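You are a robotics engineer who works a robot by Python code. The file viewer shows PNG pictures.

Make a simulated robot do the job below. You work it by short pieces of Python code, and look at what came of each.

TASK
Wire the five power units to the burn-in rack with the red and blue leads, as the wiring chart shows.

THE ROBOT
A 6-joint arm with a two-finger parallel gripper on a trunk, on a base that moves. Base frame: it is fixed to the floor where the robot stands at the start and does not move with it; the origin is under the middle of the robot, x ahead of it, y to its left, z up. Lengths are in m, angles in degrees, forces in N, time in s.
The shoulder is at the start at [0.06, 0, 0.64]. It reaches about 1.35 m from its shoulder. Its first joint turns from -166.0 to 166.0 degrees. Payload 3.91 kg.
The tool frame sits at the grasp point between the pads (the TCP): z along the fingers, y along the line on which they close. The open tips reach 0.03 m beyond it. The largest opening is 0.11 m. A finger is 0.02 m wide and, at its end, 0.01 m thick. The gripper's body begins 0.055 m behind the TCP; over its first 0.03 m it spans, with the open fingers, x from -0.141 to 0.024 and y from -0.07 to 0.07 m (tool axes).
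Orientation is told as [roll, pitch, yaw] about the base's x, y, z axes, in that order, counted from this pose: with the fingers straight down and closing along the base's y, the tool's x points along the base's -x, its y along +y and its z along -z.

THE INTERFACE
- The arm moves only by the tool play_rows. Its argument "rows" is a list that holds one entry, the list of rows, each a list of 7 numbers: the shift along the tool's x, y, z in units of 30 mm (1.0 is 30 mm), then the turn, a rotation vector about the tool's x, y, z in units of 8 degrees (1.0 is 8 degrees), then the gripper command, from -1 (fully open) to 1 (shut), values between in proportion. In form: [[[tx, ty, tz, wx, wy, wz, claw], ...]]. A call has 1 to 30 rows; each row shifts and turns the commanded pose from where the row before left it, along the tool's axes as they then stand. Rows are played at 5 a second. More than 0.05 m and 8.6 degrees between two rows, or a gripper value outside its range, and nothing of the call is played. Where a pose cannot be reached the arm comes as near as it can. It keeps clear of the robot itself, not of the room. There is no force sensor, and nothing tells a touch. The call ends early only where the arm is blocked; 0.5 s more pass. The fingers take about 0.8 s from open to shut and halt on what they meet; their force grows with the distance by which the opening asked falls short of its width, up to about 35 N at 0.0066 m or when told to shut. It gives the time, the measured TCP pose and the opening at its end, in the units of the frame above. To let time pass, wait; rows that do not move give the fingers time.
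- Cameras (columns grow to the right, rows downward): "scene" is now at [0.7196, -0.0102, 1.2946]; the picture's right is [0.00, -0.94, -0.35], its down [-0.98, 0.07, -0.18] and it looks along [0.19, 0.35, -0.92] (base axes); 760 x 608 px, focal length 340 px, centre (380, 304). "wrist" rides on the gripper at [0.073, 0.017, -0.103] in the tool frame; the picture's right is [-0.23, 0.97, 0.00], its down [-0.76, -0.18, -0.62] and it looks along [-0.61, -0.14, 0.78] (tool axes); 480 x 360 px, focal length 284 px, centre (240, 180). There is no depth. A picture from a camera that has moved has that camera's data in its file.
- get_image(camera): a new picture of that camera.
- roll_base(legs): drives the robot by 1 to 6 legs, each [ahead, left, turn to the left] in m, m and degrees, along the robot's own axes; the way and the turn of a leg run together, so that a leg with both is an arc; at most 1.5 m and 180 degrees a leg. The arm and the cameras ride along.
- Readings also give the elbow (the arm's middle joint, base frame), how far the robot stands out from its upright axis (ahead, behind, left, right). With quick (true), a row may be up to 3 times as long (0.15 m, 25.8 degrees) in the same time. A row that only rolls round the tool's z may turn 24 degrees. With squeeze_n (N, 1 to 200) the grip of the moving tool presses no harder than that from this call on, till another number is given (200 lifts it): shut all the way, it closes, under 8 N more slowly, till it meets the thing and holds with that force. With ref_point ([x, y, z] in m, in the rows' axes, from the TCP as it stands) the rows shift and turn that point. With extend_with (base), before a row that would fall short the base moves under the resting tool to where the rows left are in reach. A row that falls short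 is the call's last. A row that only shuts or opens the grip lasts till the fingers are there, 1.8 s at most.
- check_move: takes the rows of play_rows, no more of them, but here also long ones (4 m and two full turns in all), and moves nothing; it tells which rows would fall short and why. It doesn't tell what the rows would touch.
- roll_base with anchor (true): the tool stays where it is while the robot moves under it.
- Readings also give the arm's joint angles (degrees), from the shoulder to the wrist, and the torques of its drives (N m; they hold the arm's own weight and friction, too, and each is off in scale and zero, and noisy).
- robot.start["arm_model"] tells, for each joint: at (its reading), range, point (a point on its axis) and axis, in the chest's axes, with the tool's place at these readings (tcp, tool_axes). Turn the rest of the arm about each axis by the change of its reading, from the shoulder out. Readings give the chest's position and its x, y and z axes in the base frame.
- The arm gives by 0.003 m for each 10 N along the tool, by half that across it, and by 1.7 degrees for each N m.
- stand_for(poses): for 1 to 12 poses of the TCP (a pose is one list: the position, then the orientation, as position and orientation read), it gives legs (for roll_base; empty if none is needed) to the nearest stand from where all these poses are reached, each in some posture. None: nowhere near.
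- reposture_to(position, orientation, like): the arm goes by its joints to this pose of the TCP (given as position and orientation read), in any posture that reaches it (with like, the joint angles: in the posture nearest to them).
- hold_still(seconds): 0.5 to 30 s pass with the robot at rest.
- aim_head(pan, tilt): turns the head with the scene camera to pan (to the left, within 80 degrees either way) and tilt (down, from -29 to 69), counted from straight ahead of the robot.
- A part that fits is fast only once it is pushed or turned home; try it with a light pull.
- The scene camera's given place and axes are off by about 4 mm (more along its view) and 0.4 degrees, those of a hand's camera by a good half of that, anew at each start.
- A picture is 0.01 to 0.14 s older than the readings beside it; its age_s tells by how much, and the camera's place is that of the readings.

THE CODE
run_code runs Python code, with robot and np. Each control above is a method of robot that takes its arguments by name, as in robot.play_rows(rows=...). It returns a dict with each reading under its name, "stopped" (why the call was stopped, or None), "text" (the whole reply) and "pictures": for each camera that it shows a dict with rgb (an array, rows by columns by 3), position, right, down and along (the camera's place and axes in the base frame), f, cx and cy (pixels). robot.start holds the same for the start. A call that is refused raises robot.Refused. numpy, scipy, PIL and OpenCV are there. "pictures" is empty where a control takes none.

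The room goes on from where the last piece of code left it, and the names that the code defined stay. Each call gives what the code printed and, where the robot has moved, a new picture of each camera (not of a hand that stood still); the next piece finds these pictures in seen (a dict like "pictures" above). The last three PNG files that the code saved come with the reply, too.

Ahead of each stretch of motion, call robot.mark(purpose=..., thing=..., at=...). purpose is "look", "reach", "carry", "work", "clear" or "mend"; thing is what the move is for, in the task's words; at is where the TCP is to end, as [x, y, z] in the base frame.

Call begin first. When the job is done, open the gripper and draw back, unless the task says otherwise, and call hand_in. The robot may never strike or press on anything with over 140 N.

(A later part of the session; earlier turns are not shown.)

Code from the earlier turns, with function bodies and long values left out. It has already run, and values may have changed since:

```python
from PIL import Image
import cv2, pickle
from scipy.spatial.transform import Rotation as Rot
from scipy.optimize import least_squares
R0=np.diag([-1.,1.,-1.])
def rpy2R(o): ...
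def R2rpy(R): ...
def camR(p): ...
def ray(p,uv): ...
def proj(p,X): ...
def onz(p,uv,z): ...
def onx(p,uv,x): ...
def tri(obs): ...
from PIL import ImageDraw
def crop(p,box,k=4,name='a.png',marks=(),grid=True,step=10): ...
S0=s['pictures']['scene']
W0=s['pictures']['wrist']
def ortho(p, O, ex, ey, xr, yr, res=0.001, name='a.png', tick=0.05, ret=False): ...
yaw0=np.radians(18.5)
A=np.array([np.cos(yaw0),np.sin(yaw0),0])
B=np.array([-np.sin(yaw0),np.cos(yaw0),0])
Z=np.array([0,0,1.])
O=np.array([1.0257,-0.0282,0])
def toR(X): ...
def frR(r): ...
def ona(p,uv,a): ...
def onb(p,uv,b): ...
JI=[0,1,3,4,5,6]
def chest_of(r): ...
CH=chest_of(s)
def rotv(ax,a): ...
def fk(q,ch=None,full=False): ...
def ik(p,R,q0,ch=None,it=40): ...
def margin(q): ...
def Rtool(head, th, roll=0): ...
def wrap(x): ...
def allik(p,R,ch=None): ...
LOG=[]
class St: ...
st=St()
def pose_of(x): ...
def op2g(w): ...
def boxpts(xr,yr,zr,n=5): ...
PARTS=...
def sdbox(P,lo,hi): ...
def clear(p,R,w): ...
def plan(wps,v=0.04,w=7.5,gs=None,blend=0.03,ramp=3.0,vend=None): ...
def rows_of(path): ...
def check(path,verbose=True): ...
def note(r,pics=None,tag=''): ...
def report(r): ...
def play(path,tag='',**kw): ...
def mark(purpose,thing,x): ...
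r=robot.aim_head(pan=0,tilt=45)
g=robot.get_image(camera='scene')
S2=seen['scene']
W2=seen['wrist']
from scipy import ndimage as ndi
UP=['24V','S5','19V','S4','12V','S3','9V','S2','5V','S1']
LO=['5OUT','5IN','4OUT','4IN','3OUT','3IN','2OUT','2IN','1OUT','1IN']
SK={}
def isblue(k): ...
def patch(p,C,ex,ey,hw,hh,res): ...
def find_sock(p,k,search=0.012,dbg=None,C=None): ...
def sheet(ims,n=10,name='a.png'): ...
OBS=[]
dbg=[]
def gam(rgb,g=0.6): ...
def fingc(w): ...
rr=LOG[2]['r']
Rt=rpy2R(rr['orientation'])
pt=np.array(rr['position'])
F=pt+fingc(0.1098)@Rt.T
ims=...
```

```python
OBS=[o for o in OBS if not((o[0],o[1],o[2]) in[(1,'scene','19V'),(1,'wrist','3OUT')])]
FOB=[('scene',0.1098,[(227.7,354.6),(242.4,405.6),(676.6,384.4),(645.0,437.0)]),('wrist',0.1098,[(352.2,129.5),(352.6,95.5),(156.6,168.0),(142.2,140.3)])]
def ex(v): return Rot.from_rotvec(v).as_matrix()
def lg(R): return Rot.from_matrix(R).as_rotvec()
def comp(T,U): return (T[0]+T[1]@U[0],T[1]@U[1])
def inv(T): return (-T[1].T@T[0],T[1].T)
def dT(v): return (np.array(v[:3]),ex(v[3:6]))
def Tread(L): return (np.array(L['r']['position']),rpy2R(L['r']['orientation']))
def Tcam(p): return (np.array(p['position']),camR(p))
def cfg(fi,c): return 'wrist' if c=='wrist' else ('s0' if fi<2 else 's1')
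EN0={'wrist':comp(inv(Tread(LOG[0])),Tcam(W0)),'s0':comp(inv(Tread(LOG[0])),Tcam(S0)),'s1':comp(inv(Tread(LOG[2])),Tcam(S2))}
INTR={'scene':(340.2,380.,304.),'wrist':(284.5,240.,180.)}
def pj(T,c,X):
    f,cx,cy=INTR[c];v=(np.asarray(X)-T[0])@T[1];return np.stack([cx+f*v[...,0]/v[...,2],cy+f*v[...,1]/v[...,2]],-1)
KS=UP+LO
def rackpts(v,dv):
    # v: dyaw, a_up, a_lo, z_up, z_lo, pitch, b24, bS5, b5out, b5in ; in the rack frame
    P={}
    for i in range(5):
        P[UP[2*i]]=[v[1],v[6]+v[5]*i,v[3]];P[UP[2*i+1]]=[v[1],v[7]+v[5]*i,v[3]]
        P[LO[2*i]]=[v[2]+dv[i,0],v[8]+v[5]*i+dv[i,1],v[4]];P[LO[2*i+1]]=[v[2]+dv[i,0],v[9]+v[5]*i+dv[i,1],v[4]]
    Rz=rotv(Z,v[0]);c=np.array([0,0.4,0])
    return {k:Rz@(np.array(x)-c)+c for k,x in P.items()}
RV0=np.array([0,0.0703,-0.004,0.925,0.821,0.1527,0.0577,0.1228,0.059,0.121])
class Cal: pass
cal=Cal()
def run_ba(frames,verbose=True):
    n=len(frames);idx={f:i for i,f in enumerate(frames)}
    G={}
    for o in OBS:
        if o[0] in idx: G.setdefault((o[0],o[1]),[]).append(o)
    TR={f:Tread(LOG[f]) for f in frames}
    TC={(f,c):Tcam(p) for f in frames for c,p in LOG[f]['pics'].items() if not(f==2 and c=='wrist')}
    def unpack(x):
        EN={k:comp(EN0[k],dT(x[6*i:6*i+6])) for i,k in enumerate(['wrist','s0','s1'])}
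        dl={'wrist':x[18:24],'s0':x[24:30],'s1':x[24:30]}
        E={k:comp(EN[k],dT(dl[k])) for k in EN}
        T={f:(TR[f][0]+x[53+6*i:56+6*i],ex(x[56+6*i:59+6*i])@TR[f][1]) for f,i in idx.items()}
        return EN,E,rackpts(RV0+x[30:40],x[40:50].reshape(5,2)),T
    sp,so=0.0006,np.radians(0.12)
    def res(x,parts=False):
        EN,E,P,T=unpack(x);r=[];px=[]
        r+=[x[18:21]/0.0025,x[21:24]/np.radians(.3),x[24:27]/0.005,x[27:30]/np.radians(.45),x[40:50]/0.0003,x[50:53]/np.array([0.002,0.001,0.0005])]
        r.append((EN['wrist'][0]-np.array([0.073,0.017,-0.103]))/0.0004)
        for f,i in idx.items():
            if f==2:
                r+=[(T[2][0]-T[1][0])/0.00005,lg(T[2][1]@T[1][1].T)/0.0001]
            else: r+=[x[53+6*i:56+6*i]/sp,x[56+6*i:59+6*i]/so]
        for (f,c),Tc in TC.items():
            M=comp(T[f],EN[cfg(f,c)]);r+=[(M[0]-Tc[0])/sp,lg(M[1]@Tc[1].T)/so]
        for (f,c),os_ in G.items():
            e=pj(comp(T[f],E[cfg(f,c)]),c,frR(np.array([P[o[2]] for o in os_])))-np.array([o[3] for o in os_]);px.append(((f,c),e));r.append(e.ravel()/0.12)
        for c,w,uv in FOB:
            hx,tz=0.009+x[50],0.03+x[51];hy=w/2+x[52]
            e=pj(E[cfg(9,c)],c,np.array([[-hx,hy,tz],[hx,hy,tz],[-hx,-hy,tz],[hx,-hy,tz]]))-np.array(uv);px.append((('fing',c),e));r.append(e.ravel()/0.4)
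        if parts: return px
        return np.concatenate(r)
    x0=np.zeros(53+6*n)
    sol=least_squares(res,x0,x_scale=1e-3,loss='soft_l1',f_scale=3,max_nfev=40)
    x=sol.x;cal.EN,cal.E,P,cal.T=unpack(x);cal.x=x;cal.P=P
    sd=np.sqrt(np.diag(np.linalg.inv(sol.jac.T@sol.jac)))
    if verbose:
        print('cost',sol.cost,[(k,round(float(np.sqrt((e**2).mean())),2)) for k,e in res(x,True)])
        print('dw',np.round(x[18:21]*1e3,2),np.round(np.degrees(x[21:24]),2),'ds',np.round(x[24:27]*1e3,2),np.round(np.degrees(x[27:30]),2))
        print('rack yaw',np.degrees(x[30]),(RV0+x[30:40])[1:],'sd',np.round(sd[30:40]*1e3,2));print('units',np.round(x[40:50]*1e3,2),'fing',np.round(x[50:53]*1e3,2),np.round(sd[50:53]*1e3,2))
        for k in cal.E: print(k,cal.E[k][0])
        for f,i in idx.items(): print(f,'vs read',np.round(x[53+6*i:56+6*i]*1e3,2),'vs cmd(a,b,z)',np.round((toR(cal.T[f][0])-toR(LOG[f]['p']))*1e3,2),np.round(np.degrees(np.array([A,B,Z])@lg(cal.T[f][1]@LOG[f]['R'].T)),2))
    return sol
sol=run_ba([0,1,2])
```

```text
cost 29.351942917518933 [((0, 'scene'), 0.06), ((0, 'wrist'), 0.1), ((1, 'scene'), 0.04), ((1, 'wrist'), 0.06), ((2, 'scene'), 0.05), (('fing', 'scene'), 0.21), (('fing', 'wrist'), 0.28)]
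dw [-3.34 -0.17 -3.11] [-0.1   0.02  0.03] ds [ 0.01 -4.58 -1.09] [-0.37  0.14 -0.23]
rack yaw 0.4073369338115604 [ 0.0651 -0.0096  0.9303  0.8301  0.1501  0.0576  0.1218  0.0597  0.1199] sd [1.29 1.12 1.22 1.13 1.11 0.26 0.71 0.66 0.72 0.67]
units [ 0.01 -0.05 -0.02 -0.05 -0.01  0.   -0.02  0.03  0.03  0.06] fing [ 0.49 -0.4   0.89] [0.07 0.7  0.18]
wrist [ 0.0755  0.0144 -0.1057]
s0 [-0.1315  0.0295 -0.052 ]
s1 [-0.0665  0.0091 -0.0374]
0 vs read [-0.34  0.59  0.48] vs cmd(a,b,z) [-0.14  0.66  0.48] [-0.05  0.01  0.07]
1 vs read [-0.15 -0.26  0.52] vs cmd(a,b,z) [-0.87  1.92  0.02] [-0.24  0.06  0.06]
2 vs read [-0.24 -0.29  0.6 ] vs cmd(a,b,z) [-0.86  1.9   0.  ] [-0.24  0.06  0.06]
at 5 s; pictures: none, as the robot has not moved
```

```python
# re-base the rack frame: a=0 on the units' faces, b=0 at the 24V socket minus 0.058
Pw={k:frR(v) for k,v in cal.P.items()}
def rebase(Pw):
    global yaw0,A,B,O,SK,RV0
    d=Pw['S1']-Pw['24V'];yaw0=np.arctan2(-d[0],d[1])
    A=np.array([np.cos(yaw0),np.sin(yaw0),0]);B=np.array([-np.sin(yaw0),np.cos(yaw0),0])
    O=np.zeros(3);a_=np.mean([toR(Pw[k])[0] for k in LO]);b_=toR(Pw['24V'])[1]-0.058
    O=a_*A+b_*B
    SK={k:toR(v) for k,v in Pw.items()}
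    RV0=np.array([0,SK['24V'][0],0,SK['24V'][2],SK['5IN'][2],0.150,SK['24V'][1],SK['S5'][1],SK['5OUT'][1],SK['5IN'][1]])
old=yaw0;rebase(Pw);st.x[:3]=toR(st.p);st.x[3]+=np.degrees(old-yaw0)
print(np.degrees(yaw0),O,SK,st.x)
def mkcam(T,fi,c):
    Tc=comp(T,cal.E[cfg(fi,c)]);f,cx,cy=INTR[c]
    return {'position':Tc[0],'right':Tc[1][:,0],'down':Tc[1][:,1],'along':Tc[1][:,2],'f':f,'cx':cx,'cy':cy,'rgb':LOG[fi]['pics'][c]['rgb'],'T':Tc,'c':c,'fi':fi}
def cam(fi,c): return mkcam(cal.T[fi],fi,c)
TOOL=(np.zeros(3),np.eye(3))
def tcam(fi,c): return mkcam(TOOL,fi,c)
from scipy.spatial import ConvexHull
DIM={'b':np.array([0.027,0.020,0.010]),'r':np.array([0.026,0.013,0.013])}
def body_pts(kind,dim=None):
    # plug frame: origin at the middle of the body's front face, x toward the tip, z up
    L,W,H=DIM[kind] if dim is None else dim
    if kind=='b': return np.array([[x,y,z] for x in(-L,0) for y in(-W/2,W/2) for z in(-H/2,H/2)])
    t=np.linspace(0,2*np.pi,32,endpoint=False);return np.array([[x,W/2*np.cos(k),W/2*np.sin(k)] for x in(-L,0) for k in t])
def colmap(rgb,kind):
    f=rgb.astype(np.float32)
    return f[...,2]-f[...,1] if kind=='b' else f[...,0]-f[...,1]
def samples(p,T,kind,dim=None,step=1.5):
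    Pb=body_pts(kind,dim);uv=pj(p['T'],p['c'],T[0]+Pb@T[1].T);h=ConvexHull(uv).vertices;out=[];acc=0
    for i,j in zip(h,np.roll(h,-1)):
        d=uv[j]-uv[i];l=np.linalg.norm(d)
        if l<1e-6: continue
        nrm=np.array([d[1],-d[0]])/l
        s_=acc
        while s_<l:
            if not(kind=='b' and (s_<1.2 or s_>l-1.2)): out.append((i,j,s_/l,nrm[0],nrm[1]))
            s_+=step
        acc=s_-l
    return np.array(out)
def samp_uv(p,T,kind,S,dim=None):
    Pb=body_pts(kind,dim);uv=pj(p['T'],p['c'],T[0]+Pb@T[1].T)
    i=S[:,0].astype(int);j=S[:,1].astype(int);return uv[i]*(1-S[:,2:3])+uv[j]*S[:,2:3]
def edges(p,kind,uv,nr,rad,mask=None):
    cm=colmap(p['rgb'],kind);w=2.0 if p['c']=='scene' else 3.0
    ts=np.arange(-rad-w,rad+w+.01,0.25);Q=uv[:,None]+ts[None,:,None]*nr[:,None]
    pr=ndi.map_coordinates(cm,[Q[...,1],Q[...,0]],order=1,mode='constant',cval=np.nan)
    k=int(w*4);out=np.full(len(uv),np.nan)
    for i,v in enumerate(pr):
        if np.isnan(v).any(): continue
        d=v[:-2*k]-v[2*k:];good=(v[:-2*k]>(22 if kind=='b' else 30))&(v[2*k:]<(14 if kind=='b' else 18))
        d=np.where(good,d,0)*(1-0.25*(ts[k:-k]/max(rad,1))**2);m=d.argmax()
        if d[m]<22: continue
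        seg=v[m:m+2*k+1];lev=(seg[0]+seg[-1])/2;c=np.where((seg[:-1]>=lev)&(seg[1:]<lev))[0]
        if len(c)==0: continue
        c=c[-1];t=ts[m+c]+0.25*(seg[c]-lev)/(seg[c]-seg[c+1])
        if mask is not None:
            q=uv[i]+(t+1.0)*nr[i]
            if mask[int(np.clip(round(q[1]),0,mask.shape[0]-1)),int(np.clip(round(q[0]),0,mask.shape[1]-1))]: continue
        out[i]=t
    return out
def Tplug(a,b,z,h,pitch=0,roll=0): return (frR([a,b,z]),rotv(Z,yaw0+np.radians(h))@rotv(np.array([0,1.,0]),-np.radians(pitch))@rotv(np.array([1.,0,0]),np.radians(roll)))
def fitgen(x0,views,model,prior=None,rads=(4,2.5,1.5,1.5),masks=None,xs=None):
    """views: list of (camera,key); model(x,key)->(T,kind,dim)"""
    x=np.array(x0,float)
    for rad in rads:
        D=[]
        for vi,(p,key) in enumerate(views):
            T,kind,dim=model(x,key);S=samples(p,T,kind,dim);uv=samp_uv(p,T,kind,S,dim)
            t=edges(p,kind,uv,S[:,3:5],rad,None if masks is None else masks[vi]);g=~np.isnan(t)
            D.append((S[g],uv[g]+t[g,None]*S[g,3:5]))
        def res(x,pr=True):
            r=[]
            for (p,key),(S,e) in zip(views,D):
                if len(S)==0: continue
                T,kind,dim=model(x,key);r.append(((samp_uv(p,T,kind,S,dim)-e)*S[:,3:5]).sum(1)/0.4)
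            if prior and pr: r.append(prior(x))
            return np.concatenate(r) if r else np.zeros(1)
        sol=least_squares(res,x,loss='cauchy',f_scale=max(1,rad*0.8),x_scale='jac' if xs is None else xs,max_nfev=25);x=sol.x
    rr=res(x,False)*0.4
    try: sd=np.sqrt(np.diag(np.linalg.inv(sol.jac.T@sol.jac)))
    except Exception: sd=x*np.nan
    return x,sd,D,float(np.median(np.abs(rr)))
def showfit(p,T,kind,D=None,dim=None,half=None,k=None,size=420,extra=()):
    Pb=body_pts(kind,dim);uv=pj(p['T'],p['c'],T[0]+Pb@T[1].T);c=uv.mean(0)
    half=half or int(max(np.ptp(uv,axis=0))*0.9+8);k=k or max(1,size//(2*half))
    x0,y0=int(c[0])-half,int(c[1])-half
    im=crop(p,(x0,y0,x0+2*half,y0+2*half),k,None,grid=False,marks=extra);d=ImageDraw.Draw(im)
    f=lambda u:[((a-x0+.5)*k,(b-y0+.5)*k) for a,b in u]
    h=uv[ConvexHull(uv).vertices];d.line(f(np.vstack([h,h[:1]])),fill=(255,255,0))
    if D is not None:
        for q in f(D[1]): d.point(q,fill=(255,255,255))
    return np.array(im)
C0,C1,C2,CW0=cam(0,'scene'),cam(1,'scene'),cam(2,'scene'),cam(0,'wrist')
for k,a_,b_ in [('Bh1',(430,262.5),(611,272.5)),('Bm1',(278.5,315.5),(371.5,245.5)),('Ra1',(426.5,339),(576.5,365.5)),('Re1',(218,347),(261.5,248.5))]:
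    X,e=tri([(C0,a_),(C2,b_)]);print(k,toR(X),np.round(e,1).ravel())
ortho(C2,O+0.815*Z,-B,A,(-0.9,0.0),(-0.4,0.0),0.0007,'a.png',0.02)
ortho(C0,O+0.815*Z,-B,A,(-0.4,0.15),(-0.4,0.05),0.0005,'b.png',0.02)
```

```text
18.90733693381156 [ 1.0194 -0.0308  0.    ] {'24V': array([0.0747, 0.058 , 0.9303]), 'S5': array([0.0747, 0.1222, 0.9303]), '5OUT': array([0.    , 0.06  , 0.8301]), '5IN': array([0.    , 0.1202, 0.8301]), '19V': array([0.0747, 0.2081, 0.9303]), 'S4': array([0.0747, 0.2723, 0.9303]), '4OUT': array([-0.    ,  0.2102,  0.8301]), '4IN': array([-0.    ,  0.2703,  0.8301]), '12V': array([0.0747, 0.3582, 0.9303]), 'S3': array([0.0747, 0.4224, 0.9303]), '3OUT': array([-0.    ,  0.3603,  0.8301]), '3IN': array([-0.    ,  0.4205,  0.8301]), '9V': array([0.0747, 0.5083, 0.9303]), 'S2': array([0.0747, 0.5725, 0.9303]), '2OUT': array([-0.    ,  0.5105,  0.8301]), '2IN': array([-0.    ,  0.5706,  0.8301]), '5V': array([0.0747, 0.6584, 0.9303]), 'S1': array([0.0747, 0.7226, 0.9303]), '1OUT': array([0.    , 0.6606, 0.8301]), '1IN': array([0.    , 0.7207, 0.8301])} [-0.2605  0.3823  1.12   -0.4073 45.      0.    ]
Bh1 [-0.09    0.1595  0.8085] [-0.1 -0.3 -0.   0.4]
Bm1 [-0.0647  0.4391  0.8042] [-0.1 -0.2  0.   0.4]
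Ra1 [-0.1972  0.2048  0.8058] [ 0.2  0.5  0.  -0.7]
Re1 [-0.074   0.5778  0.8066] [ 0.1  0.2 -0.  -0.3]
at 5 s; pictures: a.png, b.png
```

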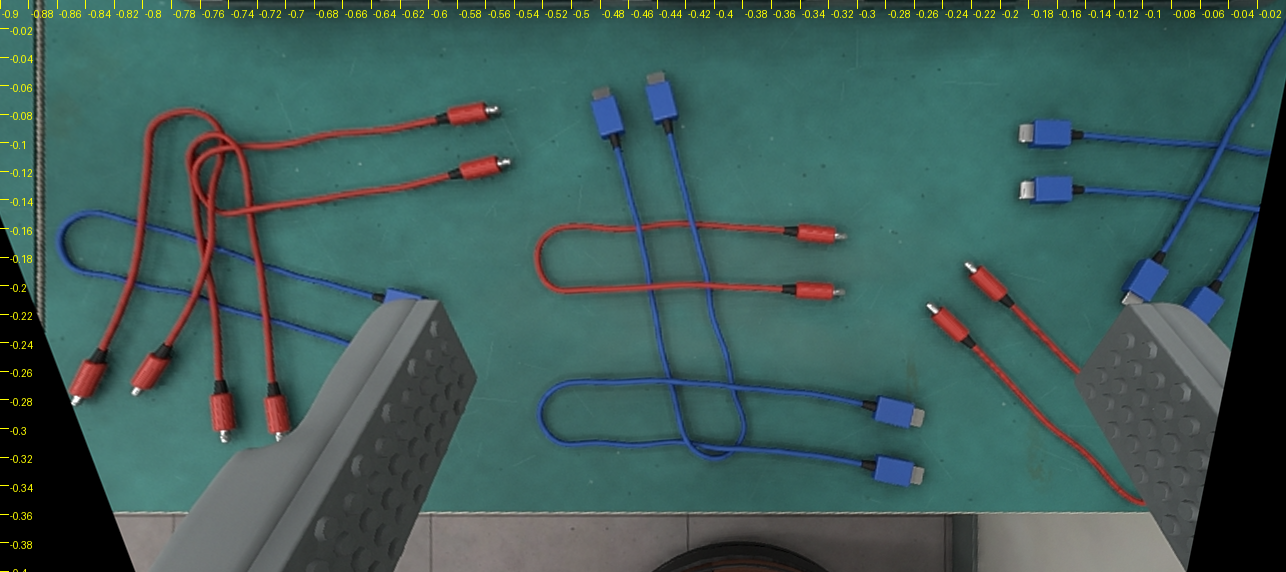

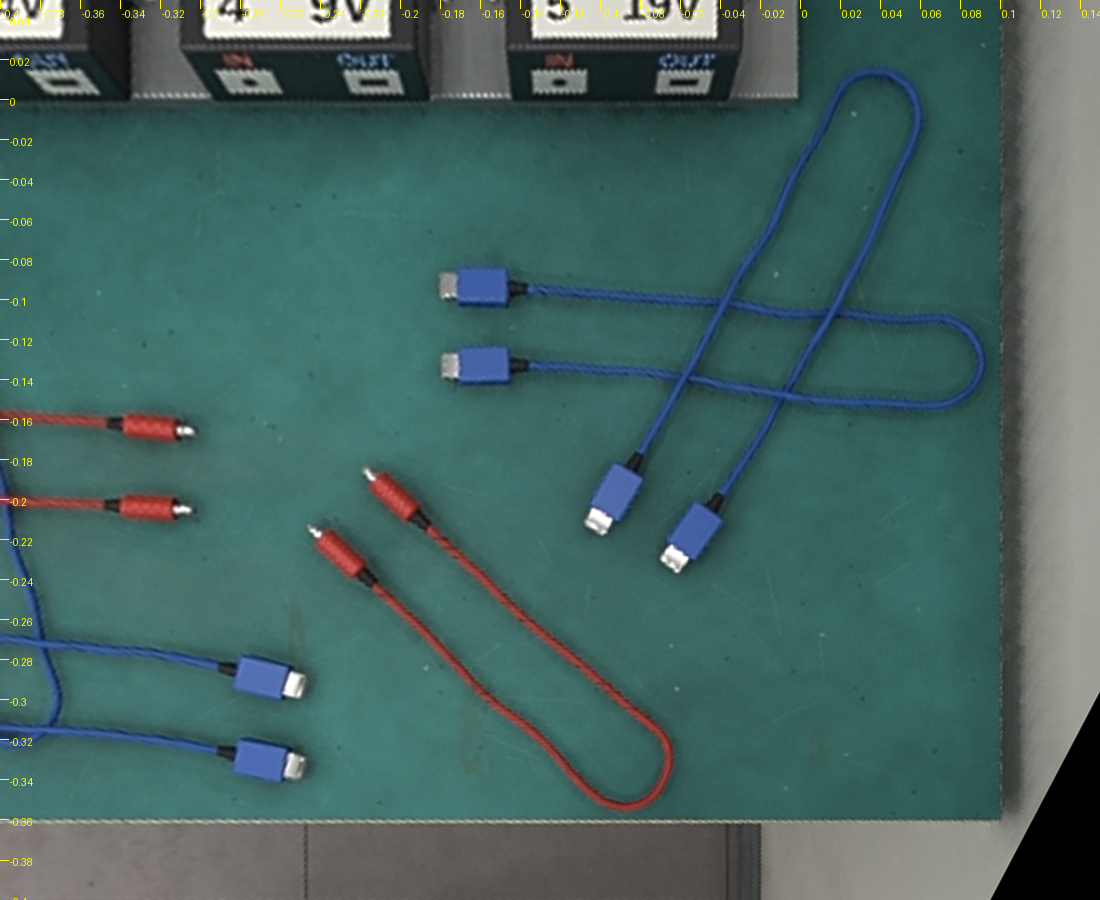

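```python
PL={'Bv1':(-0.196,0.092,153),'Bv2':(-0.215,0.053,148),'Bh1':(-0.09,0.1595,90),'Bh2':(-0.131,0.1595,90),'Bm1':(-0.065,0.439,10),'Bm2':(-0.074,0.478,13),'Bn1':(-0.289,0.272,-102),'Bn2':(-0.331,0.272,-100),'Bl1':(-0.212,0.625,-104),'Bl2':(-0.251,0.634,-104),
'Ra1':(-0.197,0.205,45),'Ra2':(-0.227,0.232,45),'Rb1':(-0.161,0.33,-96),'Rb2':(-0.202,0.331,-92),'Re1':(-0.074,0.578,-80),'Re2':(-0.114,0.571,-77),'Rc1':(-0.289,0.754,183),'Rc2':(-0.291,0.715,183),'Rd1':(-0.266,0.853,152),'Rd2':(-0.259,0.805,140)}
def inview(p,X,m=12):
    u=pj(p['T'],p['c'],X);return m<u[0]<p['rgb'].shape[1]-m and m<u[1]<p['rgb'].shape[0]-m
PF={};ims=[]
for k,(a,b,h) in PL.items():
    kind=k[0].lower();X=frR([a,b,0.806])
    vs=[(C0,k)]+[(p,k) for p,skip in((C2,('Bl1','Bl2','Bv2')),(C1,()),(CW0,())) if inview(p,X) and k not in skip]
    L=DIM[kind][0]
    x0=[a+L/2*np.cos(np.radians(h)),b+L/2*np.sin(np.radians(h)),0.806,h,*DIM[kind]]
    mod=lambda x,key:(Tplug(*x[:4]),kind,x[4:7])
    x,sd,D,e=fitgen(x0,vs,mod,prior=lambda x:np.r_[(x[2]-0.806)/0.003,(x[4:7]-DIM[kind])/0.002,(x[3]-h)/10])
    PF[k]=x;print(k,len(vs),np.round(x,4),np.round(sd[:3]*1e3,2),round(e,2))
    ims.append(showfit(vs[min(1,len(vs)-1)][0],Tplug(*x[:4]),kind,D[min(1,len(vs)-1)],x[4:7],size=300))
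sheet(ims,5)
```

```text
Bv1 3 [ -0.204    0.0976   0.8058 148.2628   0.024    0.0183   0.0068] [0.28 0.23 0.21] 0.1
Bv2 2 [ -0.2244   0.0592   0.808  144.2595   0.0253   0.0182   0.003 ] [0.32 0.26 1.03] 0.06
Bh1 3 [-0.0902  0.1725  0.8082 88.6984  0.0258  0.019   0.0017] [0.2  0.23 0.29] 0.06
Bh2 3 [-0.1305  0.1715  0.8079 91.188   0.0256  0.0183  0.0022] [0.17 0.23 0.28] 0.08
Bm1 3 [-0.0551  0.4411  0.8082 14.3351  0.0259  0.018   0.0018] [0.21 0.12 0.35] 0.07
Bm2 3 [-0.066   0.4799  0.808  16.163   0.0255  0.0179  0.0026] [0.22 0.15 0.39] 0.1
Bn1 3 [  -0.2917    0.2608    0.8076 -103.6704    0.024     0.0176    0.008 ] [0.15 0.29 0.29] 0.12
Bn2 2 [  -0.3333    0.261     0.8073 -101.4224    0.0238    0.017     0.0083] [0.17 0.36 0.34] 0.1
Bl1 1 [  -0.2147    0.6119    0.8059 -103.6364    0.0266    0.0183    0.0002] [0.61 3.29 3.01] 0.04
Bl2 1 [  -0.2539    0.6205    0.806  -106.7816    0.0279    0.0192    0.0014] [0.55 3.38 3.  ] 0.07
Ra1 3 [-0.1892  0.2134  0.807  47.0888  0.024   0.0115  0.013 ] [0.17 0.18 0.31] 0.15
Ra2 3 [-0.2184  0.2406  0.8069 47.0176  0.024   0.0115  0.013 ] [0.16 0.16 0.32] 0.15
Rb1 3 [ -0.1631   0.3159   0.8081 -95.9171   0.0246   0.0113   0.013 ] [0.18 0.25 0.55] 0.09
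Rb2 3 [ -0.2033   0.3174   0.808  -93.1288   0.0241   0.0114   0.013 ] [0.15 0.43 0.46] 0.08
Re1 3 [ -0.0741   0.5653   0.807  -79.9833   0.0233   0.0112   0.013 ] [0.25 0.33 0.66] 0.09
Re2 2 [ -0.1118   0.5575   0.8061 -76.6587   0.0228   0.0113   0.013 ] [0.46 0.61 1.19] 0.08
Rc1 2 [ -0.3021   0.7529   0.805  184.8038   0.026    0.0114   0.013 ] [0.18 0.68 0.68] 0.1
Rc2 2 [ -0.3035   0.7127   0.8053 188.0734   0.0259   0.0115   0.013 ] [0.18 0.55 0.6 ] 0.07
Rd1 1 [ -0.2756   0.855    0.8058 152.5974   0.0228   0.0109   0.013 ] [0.42 4.57 3.01] 0.08
Rd2 2 [ -0.2696   0.8117   0.8056 146.6869   0.0215   0.0115   0.013 ] [0.19 0.93 0.82] 0.09
at 5 s; pictures: a.png
```

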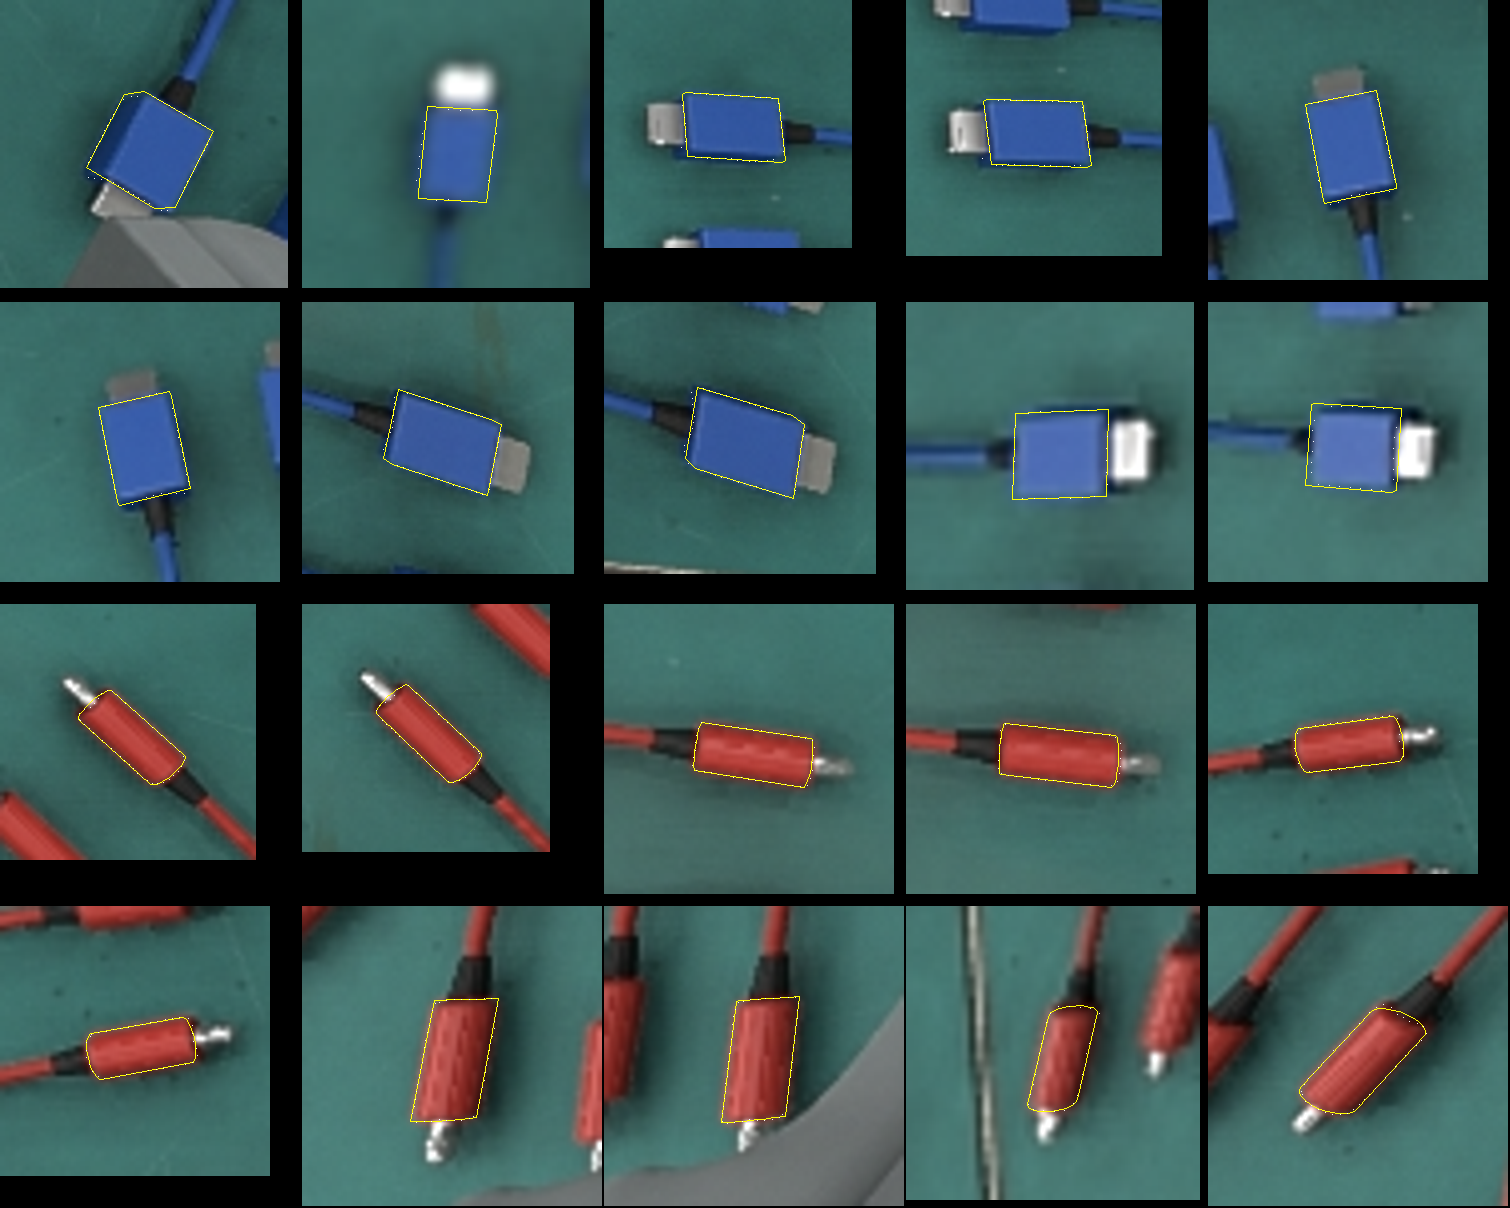

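```python
DIM={'b':np.array([0.0245,0.018,0.009]),'r':np.array([0.0245,0.012,0.012])}
ZT=0.8005
ENV={'table':((-0.365,-0.11,0.7),(0.4,1.5,ZT)),'units':((0,0.03,0.7),(0.08,0.755,0.862)),'rack':((0.0747,0,0.7),(0.3,0.78,1.0)),'chart':((0.10,0.17,0.99),(0.3,0.62,1.4)),'wall':((-2,-0.5,0),(1,-0.11,3)),'tray':((-0.35,0.92,0.7),(-0.05,1.4,0.84))}
Es=cal.EN['s1']
PARTS['body']=boxpts((-0.026,0.026),(-0.07,0.07),(-0.10,-0.055),7)
PARTS['head']=Es[0]+boxpts((-0.035,0.035),(-0.018,0.018),(-0.11,0.002),5)@Es[1].T
KC=np.array([0.0095,0,0.0298])
def Tmean(Ts):
    return (np.mean([t[0] for t in Ts],0),Rot.from_matrix(np.array([t[1] for t in Ts])).mean().as_matrix())
def snap(tag=''):
    pics={c:robot.get_image(camera=c)['pictures'][c] for c in('scene','wrist')}
    fi=len(LOG)-1;L=LOG[fi];L['pics']=pics
    if tag: L['tag']=tag
    Ts=[Tread(L)]+[comp(Tcam(pics[c]),inv(cal.EN[cfg(fi,c)])) for c in pics]
    R=Tmean(Ts)[1]
    cal.T[fi]=(np.mean([Ts[0][0]]+[pics[c]['position']-R@cal.EN[cfg(fi,c)][0] for c in pics],0),R)
    print('snap',fi,'vs cmd',np.round((toR(cal.T[fi][0])-toR(L['p']))*1e3,2),np.round(np.degrees(np.array([A,B,Z])@lg(R@L['R'].T)),2))
    return fi
def x_of(T):
    M=rotv(Z,-yaw0)@T[1]@R0.T   # = Rz(h) Rx(roll) Ry(-th)
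    h,ro,th=Rot.from_matrix(M).as_euler('ZXY',degrees=True)
    return np.r_[toR(T[0]),h,-th,ro]
def near(x,ref):
    x=np.array(x,float);x[3]=ref+wrap(x[3]-ref);return x
def grasp_x(a,b,h,kind,th=45,zc=0.0008,back=0.016,roll=0):
    R=Rtool(h,th,roll);K=frR([a-back*np.cos(np.radians(h)),b-back*np.sin(np.radians(h)),ZT+zc])
    return np.r_[toR(K-R@KC),h,th,roll]
def up(x,dz,da=0,db=0): return np.array(x)+[da,db,dz,0,0,0]
def along(x,d): x=np.array(x,float);x[:3]=toR(frR(x[:3])+d*Rtool(*x[3:6])[:,2]);return x
def rcheck(path):
    r=robot.check_move(rows=[rows_of(path[np.unique(np.linspace(0,len(path)-1,min(30,len(path))).astype(int))])]);print(r['text'][:400])
print(x_of((st.p,st.R)),st.x)
for k in ('Bv1','Bv2'):
  for th in (45,42,40):
    xg=grasp_x(*PF[k][[0,1,3]],'b',th);xp=up(xg,0.035)
    path=plan([xp,xg]);print(k,th);check(path)
xg=grasp_x(*PF['Bv1'][[0,1,3]],'b',42);rcheck(plan([up(xg,0.035),xg]))
```

```text
[-0.2605  0.3823  1.12   -0.4073 45.      0.    ] [-0.2605  0.3823  1.12   -0.4073 45.      0.    ]
Bv1 45
rows 24 jmargin -3.4 maxdq 15.9 min|j5| 43 q [   3.   34.   74.    8.  116. -169.] {'cam-table': np.float64(0.0243), 'fing-table': np.float64(0.0003)}
Bv1 42
rows 24 jmargin -0.7 maxdq 15.7 min|j5| 43 q [   3.   33.   75.    7.  113. -170.] {'fing-table': np.float64(0.0003)}
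Bv1 40
rows 24 jmargin 1.1 maxdq 15.5 min|j5| 43 q [   3.   32.   76.    7.  111. -170.] {'fing-table': np.float64(0.0003)}
Bv2 45
rows 24 jmargin -2.9 maxdq 15.9 min|j5| 43 q [   6.   34.   75.    8.  115. -169.] {'cam-table': np.float64(0.0243), 'cam-wall': np.float64(0.0187), 'wrist-wall': np.float64(-0.0102), 'fing-table': np.float64(0.0003)}
Bv2 42
rows 24 jmargin -0.3 maxdq 15.7 min|j5| 43 q [   6.   33.   76.    8.  113. -169.] {'cam-wall': np.float64(0.0205), 'wrist-wall': np.float64(-0.0038), 'fing-table': np.float64(0.0003)}
Bv2 40
rows 24 jmargin 1.5 maxdq 15.6 min|j5| 43 q [   6.   32.   77.    7.  111. -169.] {'cam-wall': np.float64(0.0218), 'wrist-wall': np.float64(0.0005), 'fing-table': np.float64(0.0003)}
would fall short: row 19, 20, 21, 22 (row 19: the arm would meet the robot's body; short by 0.013 m and 5.0 degrees; no clear posture reaches the last pose from here; it does with the base 0.212 m ahead and -0.212 to the left; it does with the tool turned by [5.0, -12.0, -7.0] degrees about the base axes; with extend_with the robot looks for a place from which the rows are in reach)
at 5 s; pictures: scene, wrist
```

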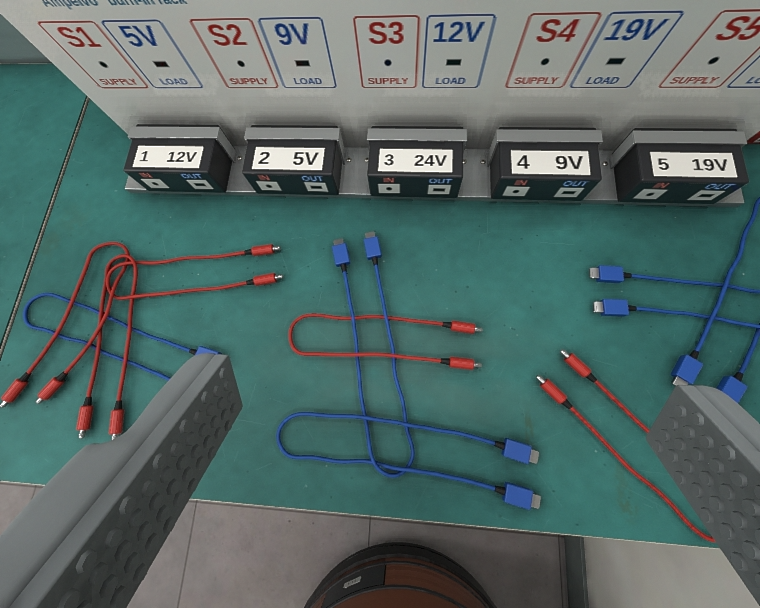

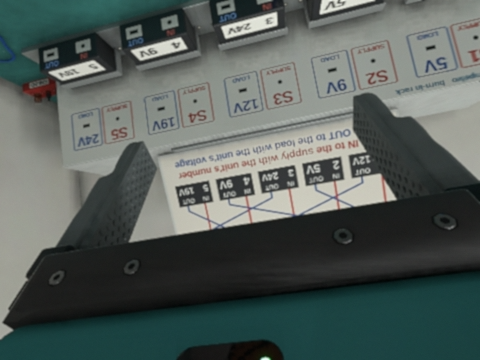

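```python
CW1=cam(1,'wrist')
for k,o in {'chart bl':[(C0,(79,231)),(C1,(345,332))],'foot l':[(C0,(96.5,229)),(C1,(368,339))],'foot r':[(C0,(301.5,96)),(C1,(757,331))],'rack tl':[(C0,(15,296)),(C1,(227,353))],'chart br':[(C0,(322,70)),(CW1,(157.5,154))],'4 corner':[(C0,(214,61*0+61)),(C1,(662,255))]}.items():
    X,e=tri(o);print(k,toR(X),np.round(e,1).ravel())
bl=toR(tri([(C0,(79,231)),(C1,(345,332))])[0])
print('chart top left',toR(onb(C1,(293,95),bl[1])))
for uv in [(612,425),(626,420),(690,595),(712,595)]: print('floor',toR(onz(C0,uv,0.0)),toR(onz(C0,uv,0.08)))
for k in ('Bv1','Bv2','Rc1','Rc2','Rd1','Bl2'):
  for th in (45,40,36,33,30):
    xg=near(grasp_x(*PF[k][[0,1,3]],k[0].lower(),th),0 if k[:2]!='Rc' else 90);xp=up(xg,0.03)
    path=plan([xp,xg]);print(k,th,end=' ');check(path)
    t=robot.check_move(rows=[rows_of(path)])['text'] if len(path)<=30 else robot.check_move(rows=[rows_of(path[::-2][::-1])])['text']
    print('   ',t[:130])
    if 'fall short' not in t or 'none' in t[:30]: break
```

```text
chart bl [0.1047 0.6042 1.0062] [ 0.4  0.4 -0.  -0.6]
foot l [0.0908 0.5688 1.0049] [ 0.3  0.3  0.  -0.5]
foot r [0.0908 0.21   1.0027] [ 0.9  1.8 -0.2 -2.4]
rack tl [0.0712 0.7722 1.0022] [-0.5 -0.4 -0.1  0.6]
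chart br [0.1102 0.1763 1.0023] [0.6 0.4 0.3 0.3]
4 corner [0.1287 0.2736 1.0637] [ 1.2  1.6 -0.1 -1.8]
chart top left [0.174  0.6042 1.2655]
floor [-0.5269 -0.106   0.    ] [-0.5112 -0.0924  0.08  ]
floor [-0.5234 -0.1481  0.    ] [-0.5079 -0.1319  0.08  ]
floor [-0.9841 -0.0937  0.    ] [-0.9402 -0.0809  0.08  ]
floor [-0.9905 -0.1431  0.    ] [-0.9462 -0.1272  0.08  ]
Bv1 45 rows 24 jmargin -3.1 maxdq 15.8 min|j5| 43 q [   3.   34.   74.    8.  116. -169.] {'cam-table': np.float64(0.0243), 'fing-table': np.float64(0.0003)}
    would fall short: row 19, 20, 21, 22 (row 19: the arm would meet the robot's body; short by 0.017 m and 6.0 degrees; no clear post
Bv1 40 rows 24 jmargin 1.6 maxdq 15.5 min|j5| 43 q [   3.   32.   76.    7.  111. -170.] {'fing-table': np.float64(0.0003)}
    would fall short: row 19, 20, 21, 22 (row 19: the arm would meet the robot's body; short by 0.005 m and 2.0 degrees; no clear post
Bv1 36 rows 24 jmargin 2.3 maxdq 15.2 min|j5| 43 q [   2.   31.   77.    6.  107. -170.] {'fing-table': np.float64(0.0003)}
    would fall short: row 20, 21, 22 (row 20: the arm would meet the robot's body; short by 0.015 m and 6.0 degrees; no clear posture 
Bv1 33 rows 24 jmargin 2.2 maxdq 15.0 min|j5| 43 q [   2.   30.   79.    6.  104. -170.] {'fing-table': np.float64(0.0004)}
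    would fall short: row 20, 21, 22 (row 20: the arm would meet the robot's body; short by 0.006 m and 2.0 degrees; no clear posture 
Bv1 30 rows 24 jmargin 2.2 maxdq 14.8 min|j5| 43 q [   2.   29.   80.    5.  101. -170.] {'fing-table': np.float64(0.0004)}
    would fall short: row 21, 22 (row 21: the arm would meet the robot's body; short by 0.013 m and 5.0 degrees; no clear posture reac
Bv2 45 rows 23 jmargin -2.7 maxdq 16.4 min|j5| 43 q [   6.   34.   75.    8.  115. -169.] {'cam-table': np.float64(0.0243), 'cam-wall': np.float64(0.0187), 'wrist-wall': np.float64(-0.0102), 'fing-table': np.float64(0.0003)}
    would fall short: row 18, 19, 20, 21 (row 18: the arm would meet the robot's body; short by 0.012 m and 4.0 degrees; no clear post
Bv2 40 rows 23 jmargin 2.0 maxdq 16.0 min|j5| 43 q [   6.   32.   77.    7.  111. -169.] {'cam-wall': np.float64(0.0218), 'wrist-wall': np.float64(0.0005), 'fing-table': np.float64(0.0003)}
    would fall short: row 19, 20, 21 (row 19: the arm would meet the robot's body; short by 0.023 m and 7.0 degrees; no clear posture 
Bv2 36 rows 23 jmargin 2.7 maxdq 15.8 min|j5| 43 q [   6.   30.   78.    7.  107. -169.] {'cam-wall': np.float64(0.0249), 'wrist-wall': np.float64(0.0097), 'fing-table': np.float64(0.0003)}
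    would fall short: row 19, 20, 21 (row 19: the arm would meet the robot's body; short by 0.012 m and 4.0 degrees; no clear posture 
Bv2 33 rows 23 jmargin 2.7 maxdq 15.5 min|j5| 43 q [   6.   29.   80.    6.  104. -169.] {'cam-wall': np.float64(0.0275), 'wrist-wall': np.float64(0.017), 'fing-table': np.float64(0.0004)}
    would fall short: row 20, 21 (row 20: the arm would meet the robot's body; short by 0.022 m and 7.0 degrees; no clear posture reac
Bv2 30 rows 24 jmargin 2.7 maxdq 14.9 min|j5| 43 q [   6.   28.   81.    6.  101. -169.] {'wrist-wall': np.float64(0.0245), 'fing-table': np.float64(0.0004)}
    would fall short: row 21, 22 (row 21: the arm would meet the robot's body; short by 0.012 m and 4.0 degrees; another posture of th
Rc1 45 rows 29 jmargin 1.8 maxdq 11.5 min|j5| 42 q [ -48.   32.   79.   18.  111. -156.] {'cam-table': np.float64(0.0243), 'fing-table': np.float64(0.0003)}
    would fall short: row 26, 27 (row 26: the arm would meet the robot's body; short by 0.015 m and 6.0 degrees; no clear posture reac
Rc1 40 rows 29 jmargin 6.2 maxdq 11.3 min|j5| 43 q [ -48.   30.   80.   16.  107. -156.] {'fing-table': np.float64(0.0003)}
    would fall short: row 27 (row 27: the arm would meet the robot's body; short by 0.018 m and 6.0 degrees; no clear posture reaches 
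Rc1 36 rows 29 jmargin 9.7 maxdq 11.2 min|j5| 43 q [ -49.   29.   81.   15.  103. -156.] {'fing-table': np.float64(0.0003)}
    every row is in reach
Rc2 45 rows 29 jmargin 1.4 maxdq 12.0 min|j5| 42 q [ -46.   30.   81.   14.  111. -161.] {'cam-table': np.float64(0.0243), 'fing-table': np.float64(0.0003)}
    would fall short: row 25, 26, 27 (row 25: the arm would meet the robot's body; short by 0.011 m and 5.0 degrees; no clear posture 
Rc2 40 rows 29 jmargin 5.9 maxdq 11.7 min|j5| 43 q [ -47.   28.   83.   13.  107. -161.] {'fing-table': np.float64(0.0003)}
    would fall short: row 26, 27 (row 26: the arm would meet the robot's body; short by 0.013 m and 6.0 degrees; no clear posture reac
Rc2 36 rows 29 jmargin 9.5 maxdq 11.6 min|j5| 43 q [ -47.   27.   84.   12.  103. -161.] {'fing-table': np.float64(0.0003)}
    would fall short: row 27 (row 27: the arm would meet the robot's body; short by 0.017 m and 6.0 degrees; another posture of the ar
Rc2 33 rows 29 jmargin 11.1 maxdq 11.5 min|j5| 43 q [ -47.   26.   85.   11.  100. -161.] {'fing-table': np.float64(0.0004)}
    every row is in reach
Rd1 45 rows 25 jmargin 15.9 maxdq 10.4 min|j5| 42 q [ -48.   33.   77.   37.   97. -128.] {'cam-table': np.float64(0.0243), 'fing-table': np.float64(0.0003), 'fing-tray': np.float64(0.0083)}
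    every row is in reach
Bl2 45 rows 18 jmargin 10.9 maxdq 14.9 min|j5| 44 q [-52.  26.  87. -28. 102. 143.] {'cam-table': np.float64(0.0243), 'fing-table': np.float64(0.0003)}
    every row is in reach
at 5 s; pictures: scene, wrist
```

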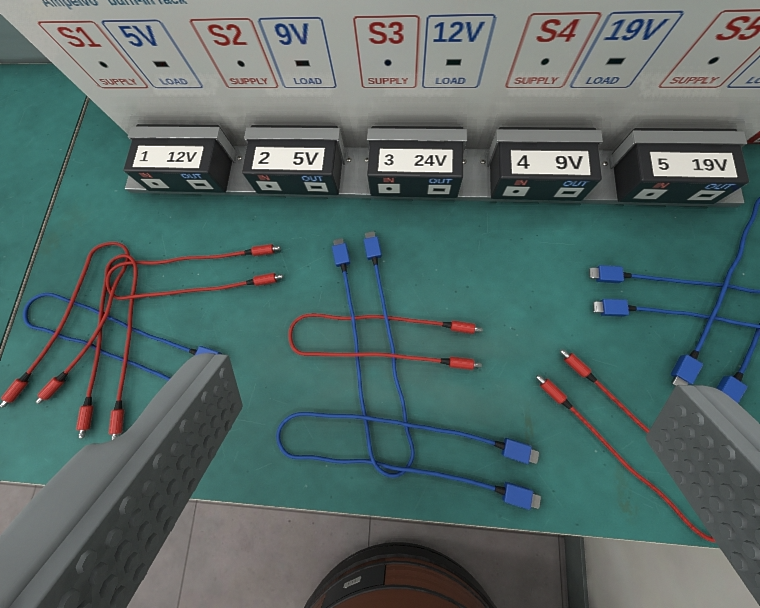

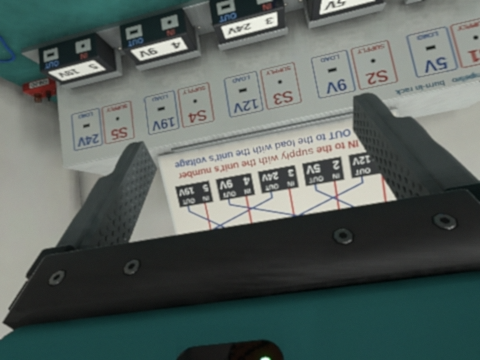

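```python
ENV['wall']=((-2,-0.5,0),(1,-0.135,3))
print('base',toR(np.array([0.0015,-0.0006,0])))
def ch_at(a,b,hd):
    R=rotv(Z,np.radians(hd));return (frR([a,b,0])+R@np.array([0.06,0.0017,0.6396]),R@CH[1])
def sol_for(x,ch):
    p,R=pose_of(x);d=p-ch[0];az=np.degrees(np.arctan2((ch[1].T@d)[1],(ch[1].T@d)[0]));rel=wrap(x[3]+np.degrees(yaw0)-np.degrees(np.arctan2(d[1],d[0])))
    q,ok=ik(p,R,[-az,10,100,np.sign(rel)*30,60,-rel],ch);return q,ok
for a,b in [(-0.955,0.36),(-0.85,0.3),(-0.85,0.25),(-0.8,0.3),(-0.8,0.25),(-0.76,0.25),(-0.8,0.22)]:
    ch=ch_at(a,b,0);print('---',a,b)
    for th in (38,):
        o=[]
        for k in ('Bv1','Bv2','Rc1','Rc2','Bl2','Bn2','Ra2','Bm1'):
            q,ok=sol_for(grasp_x(*PF[k][[0,1,3]],k[0].lower(),th),ch);o.append('%s %s'%(k,np.round(q[2:]).astype(int)))
        print(th,*o)
        o=[]
        for k in ('5OUT','4OUT','4IN','3OUT','2OUT','1IN','S1'):
          for da in (-0.06,):
            x=up(grasp_x(SK[k][0]+da,SK[k][1],0,'b',th),SK[k][2]-0.805);q,ok=sol_for(x,ch);o.append('%s %s'%(k,np.round(q[2:]).astype(int)))
        print('  ',*o)
```

```text
base [-0.9532  0.3584  0.    ]
--- -0.955 0.36
38 Bv1 [  76    7  109 -170] Bv2 [  77    7  109 -169] Rc1 [  81   15  105 -156] Rc2 [  83   12  105 -161] Bl2 [ 88 -24  97 142] Bn2 [114 -37  77 122] Ra2 [113  45  53 -93] Bm1 [103  13  26 -20]
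   5OUT [ 96  25  33 -40] 4OUT [101  14  28 -21] 4IN [103   8  27 -12] 3OUT [103  -2  27   3] 2OUT [101 -17  29  26] 1IN [ 90 -29  38  47] S1 [ 72 -21  49  36]
--- -0.85 0.3
38 Bv1 [  94    7  103 -169] Bv2 [  95    7  102 -169] Rc1 [  89   19  100 -150] Rc2 [  92   17  100 -155] Bl2 [ 95 -20  97 150] Bn2 [124 -34  80 129] Ra2 [125  46  51 -92] Bm1 [114   5  22  -6]
   5OUT [110  27  30 -40] 4OUT [114  10  25 -15] 4IN [115   2  24  -3] 3OUT [114 -11  25  16] 2OUT [110 -27  30  41] 1IN [ 98 -35  40  59] S1 [ 82 -27  49  47]
--- -0.85 0.25
38 Bv1 [  96    9  101 -166] Bv2 [  98    9  101 -166] Rc1 [  84   21  101 -147] Rc2 [  88   18  101 -152] Bl2 [ 91 -19 100 152] Bn2 [123 -32  82 132] Ra2 [126  46  48 -88] Bm1 [113  -3  22   4]
   5OUT [112  22  28 -33] 4OUT [115   3  24  -5] 4IN [115  -5  25   8] 3OUT [113 -17  26  25] 2OUT [108 -30  32  47] 1IN [ 94 -36  42  62] S1 [ 77 -28  51  49]
--- -0.8 0.3
38 Bv1 [ 100    6  101 -171] Bv2 [ 101    6  101 -171] Rc1 [  94   20   98 -149] Rc2 [  97   18   98 -154] Bl2 [100 -19  97 152] Bn2 [129 -34  81 130] Ra2 [130  46  52 -94] Bm1 [119   3  21  -4]
   5OUT [115  29  30 -44] 4OUT [119  12  25 -17] 4IN [120   2  24  -3] 3OUT [119 -12  25  18] 2OUT [115 -29  30  44] 1IN [103 -38  40  63] S1 [ 88 -29  48  50]
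--- -0.8 0.25
38 Bv1 [ 102    9  100 -167] Bv2 [ 103    8  100 -168] Rc1 [  90   22   98 -146] Rc2 [  93   19   99 -151] Bl2 [ 96 -17  99 154] Bn2 [127 -31  83 134] Ra2 [131  46  49 -89] Bm1 [118  -5  22   7]
   5OUT [117  24  28 -36] 4OUT [120   4  24  -5] 4IN [120  -6  24   9] 3OUT [118 -19  26  28] 2OUT [113 -32  32  51] 1IN [ 99 -38  43  66] S1 [ 83 -30  51  53]
--- -0.76 0.25
38 Bv1 [ 107    8   99 -169] Bv2 [ 108    8   99 -169] Rc1 [  94   23   96 -145] Rc2 [  97   20   97 -149] Bl2 [ 99 -16  98 157] Bn2 [130 -30  84 135] Ra2 [134  45  50 -89] Bm1 [122  -8  21  11]
   5OUT [121  26  28 -39] 4OUT [124   4  24  -6] 4IN [124  -7  24   9] 3OUT [122 -21  26  30] 2OUT [117 -34  33  54] 1IN [102 -39  43  69] S1 [ 88 -31  51  55]
--- -0.8 0.22
38 Bv1 [ 103   10   99 -165] Bv2 [ 105   10   99 -166] Rc1 [  87   23   98 -144] Rc2 [  90   20   99 -149] Bl2 [ 93 -16 100 155] Bn2 [126 -30  85 136] Ra2 [131  46  46 -86] Bm1 [117 -10  22  14]
   5OUT [118  21  27 -31] 4OUT [120  -1  24   2] 4IN [120 -11  25  16] 3OUT [118 -23  27  34] 2OUT [111 -34  34  54] 1IN [ 96 -38  44  67] S1 [ 81 -30  52  54]
at 5 s; pictures: none, as the robot has not moved
```

```python
crop(C2,(520,510,640,608),8,'a.png');crop(C0,(580,400,740,608),5,'b.png',step=20)
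for z in (0,0.05,0.1):
    print(z,[np.round(toR(onz(C2,uv,z))[:2],3) for uv in [(563,590),(571,590),(585,590)]],[np.round(toR(onz(C0,uv,z))[:2],3) for uv in [(612,425),(626,420)]])
```

```text
0 [array([-0.757, -0.099]), array([-0.755, -0.121]), array([-0.751, -0.16 ])] [array([-0.527, -0.106]), array([-0.523, -0.148])]
0.05 [array([-0.735, -0.078]), array([-0.733, -0.1  ]), array([-0.73 , -0.137])] [array([-0.517, -0.097]), array([-0.514, -0.138])]
0.1 [array([-0.714, -0.058]), array([-0.712, -0.078]), array([-0.708, -0.114])] [array([-0.507, -0.089]), array([-0.504, -0.128])]
at 5 s; pictures: a.png, b.png
```

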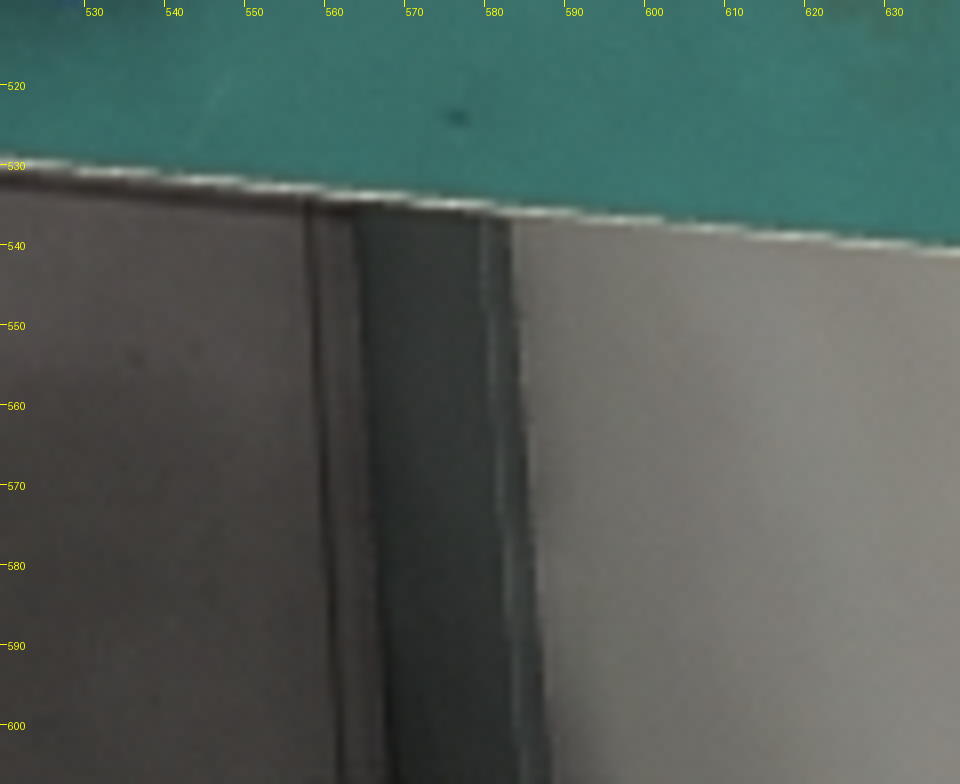

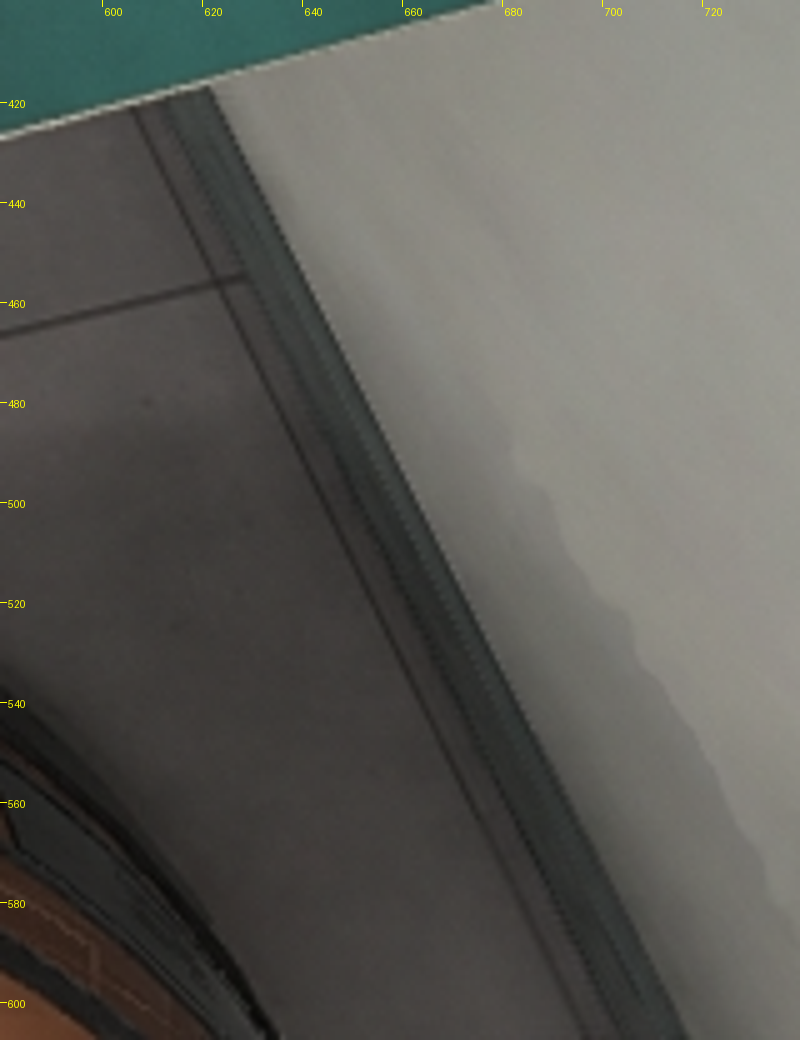

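```python
ENV['wall']=((-2,-0.5,0),(1,-0.12,3))
d=(frR([-0.785,0.255,0])-np.array([0.0015,-0.0006,0]));print(d)
xg=grasp_x(*PF['Bv1'][[0,1,3]],'b',35)
mark('reach','blue lead (first plug)',xg)
r=robot.roll_base(legs=[[round(float(d[0]),3),round(float(d[1]),3),0]])
print(r['text'])
CH=chest_of(r)
bx,by,bh=r['robot x, y, heading']
Rb=rotv(Z,np.radians(bh-0.0));st.p=Rb@(st.p-np.array([0.0015,-0.0006,0]))+np.array([bx,by,0]);st.R=Rb@st.R;st.x=x_of((st.p,st.R))
note(r,tag='rolled');report(r);fi=snap()
```

```text
[ 0.1926 -0.0433  0.    ]
time: 6.4
position: [0.8399, 0.2106, 1.1219]
orientation: [-0.3, -45.0, 19.1]
opening: 0.1098
joint angles: [-24.4, -10.1, 0.0, 101.1, -6.2, 44.3, 8.3]
joint torques: [0.45, -14.4, -0.15, -21.48, -0.15, -1.16, 0.1]
elbow: [0.2029, -0.0645, 1.234]
robot x, y, heading: [0.1971, -0.0399, 0.4]
stands out: [0.692, 0.305, 0.319, 0.305]
chest position: [0.2567, -0.0408, 0.64]
chest axes: [[1.0, 0.0057, -0.0016], [-0.0057, 1.0, -0.0006], [0.0016, 0.0006, 1.0]]
head pan, tilt: [5.6, 29.7]
#3 t=6.4 stop=None err mm(a,b,z) [-3.23 -0.06  1.9 ] deg [-0.21 -0.   -0.01] open 0.1098 tq [0.45, -14.4, -0.15, -21.48, -0.15, -1.16, 0.1]
snap 3 vs cmd [-3.37 -0.35  1.49] [-0.23 -0.04 -0.02]
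at 6 s; pictures: scene, wrist
```

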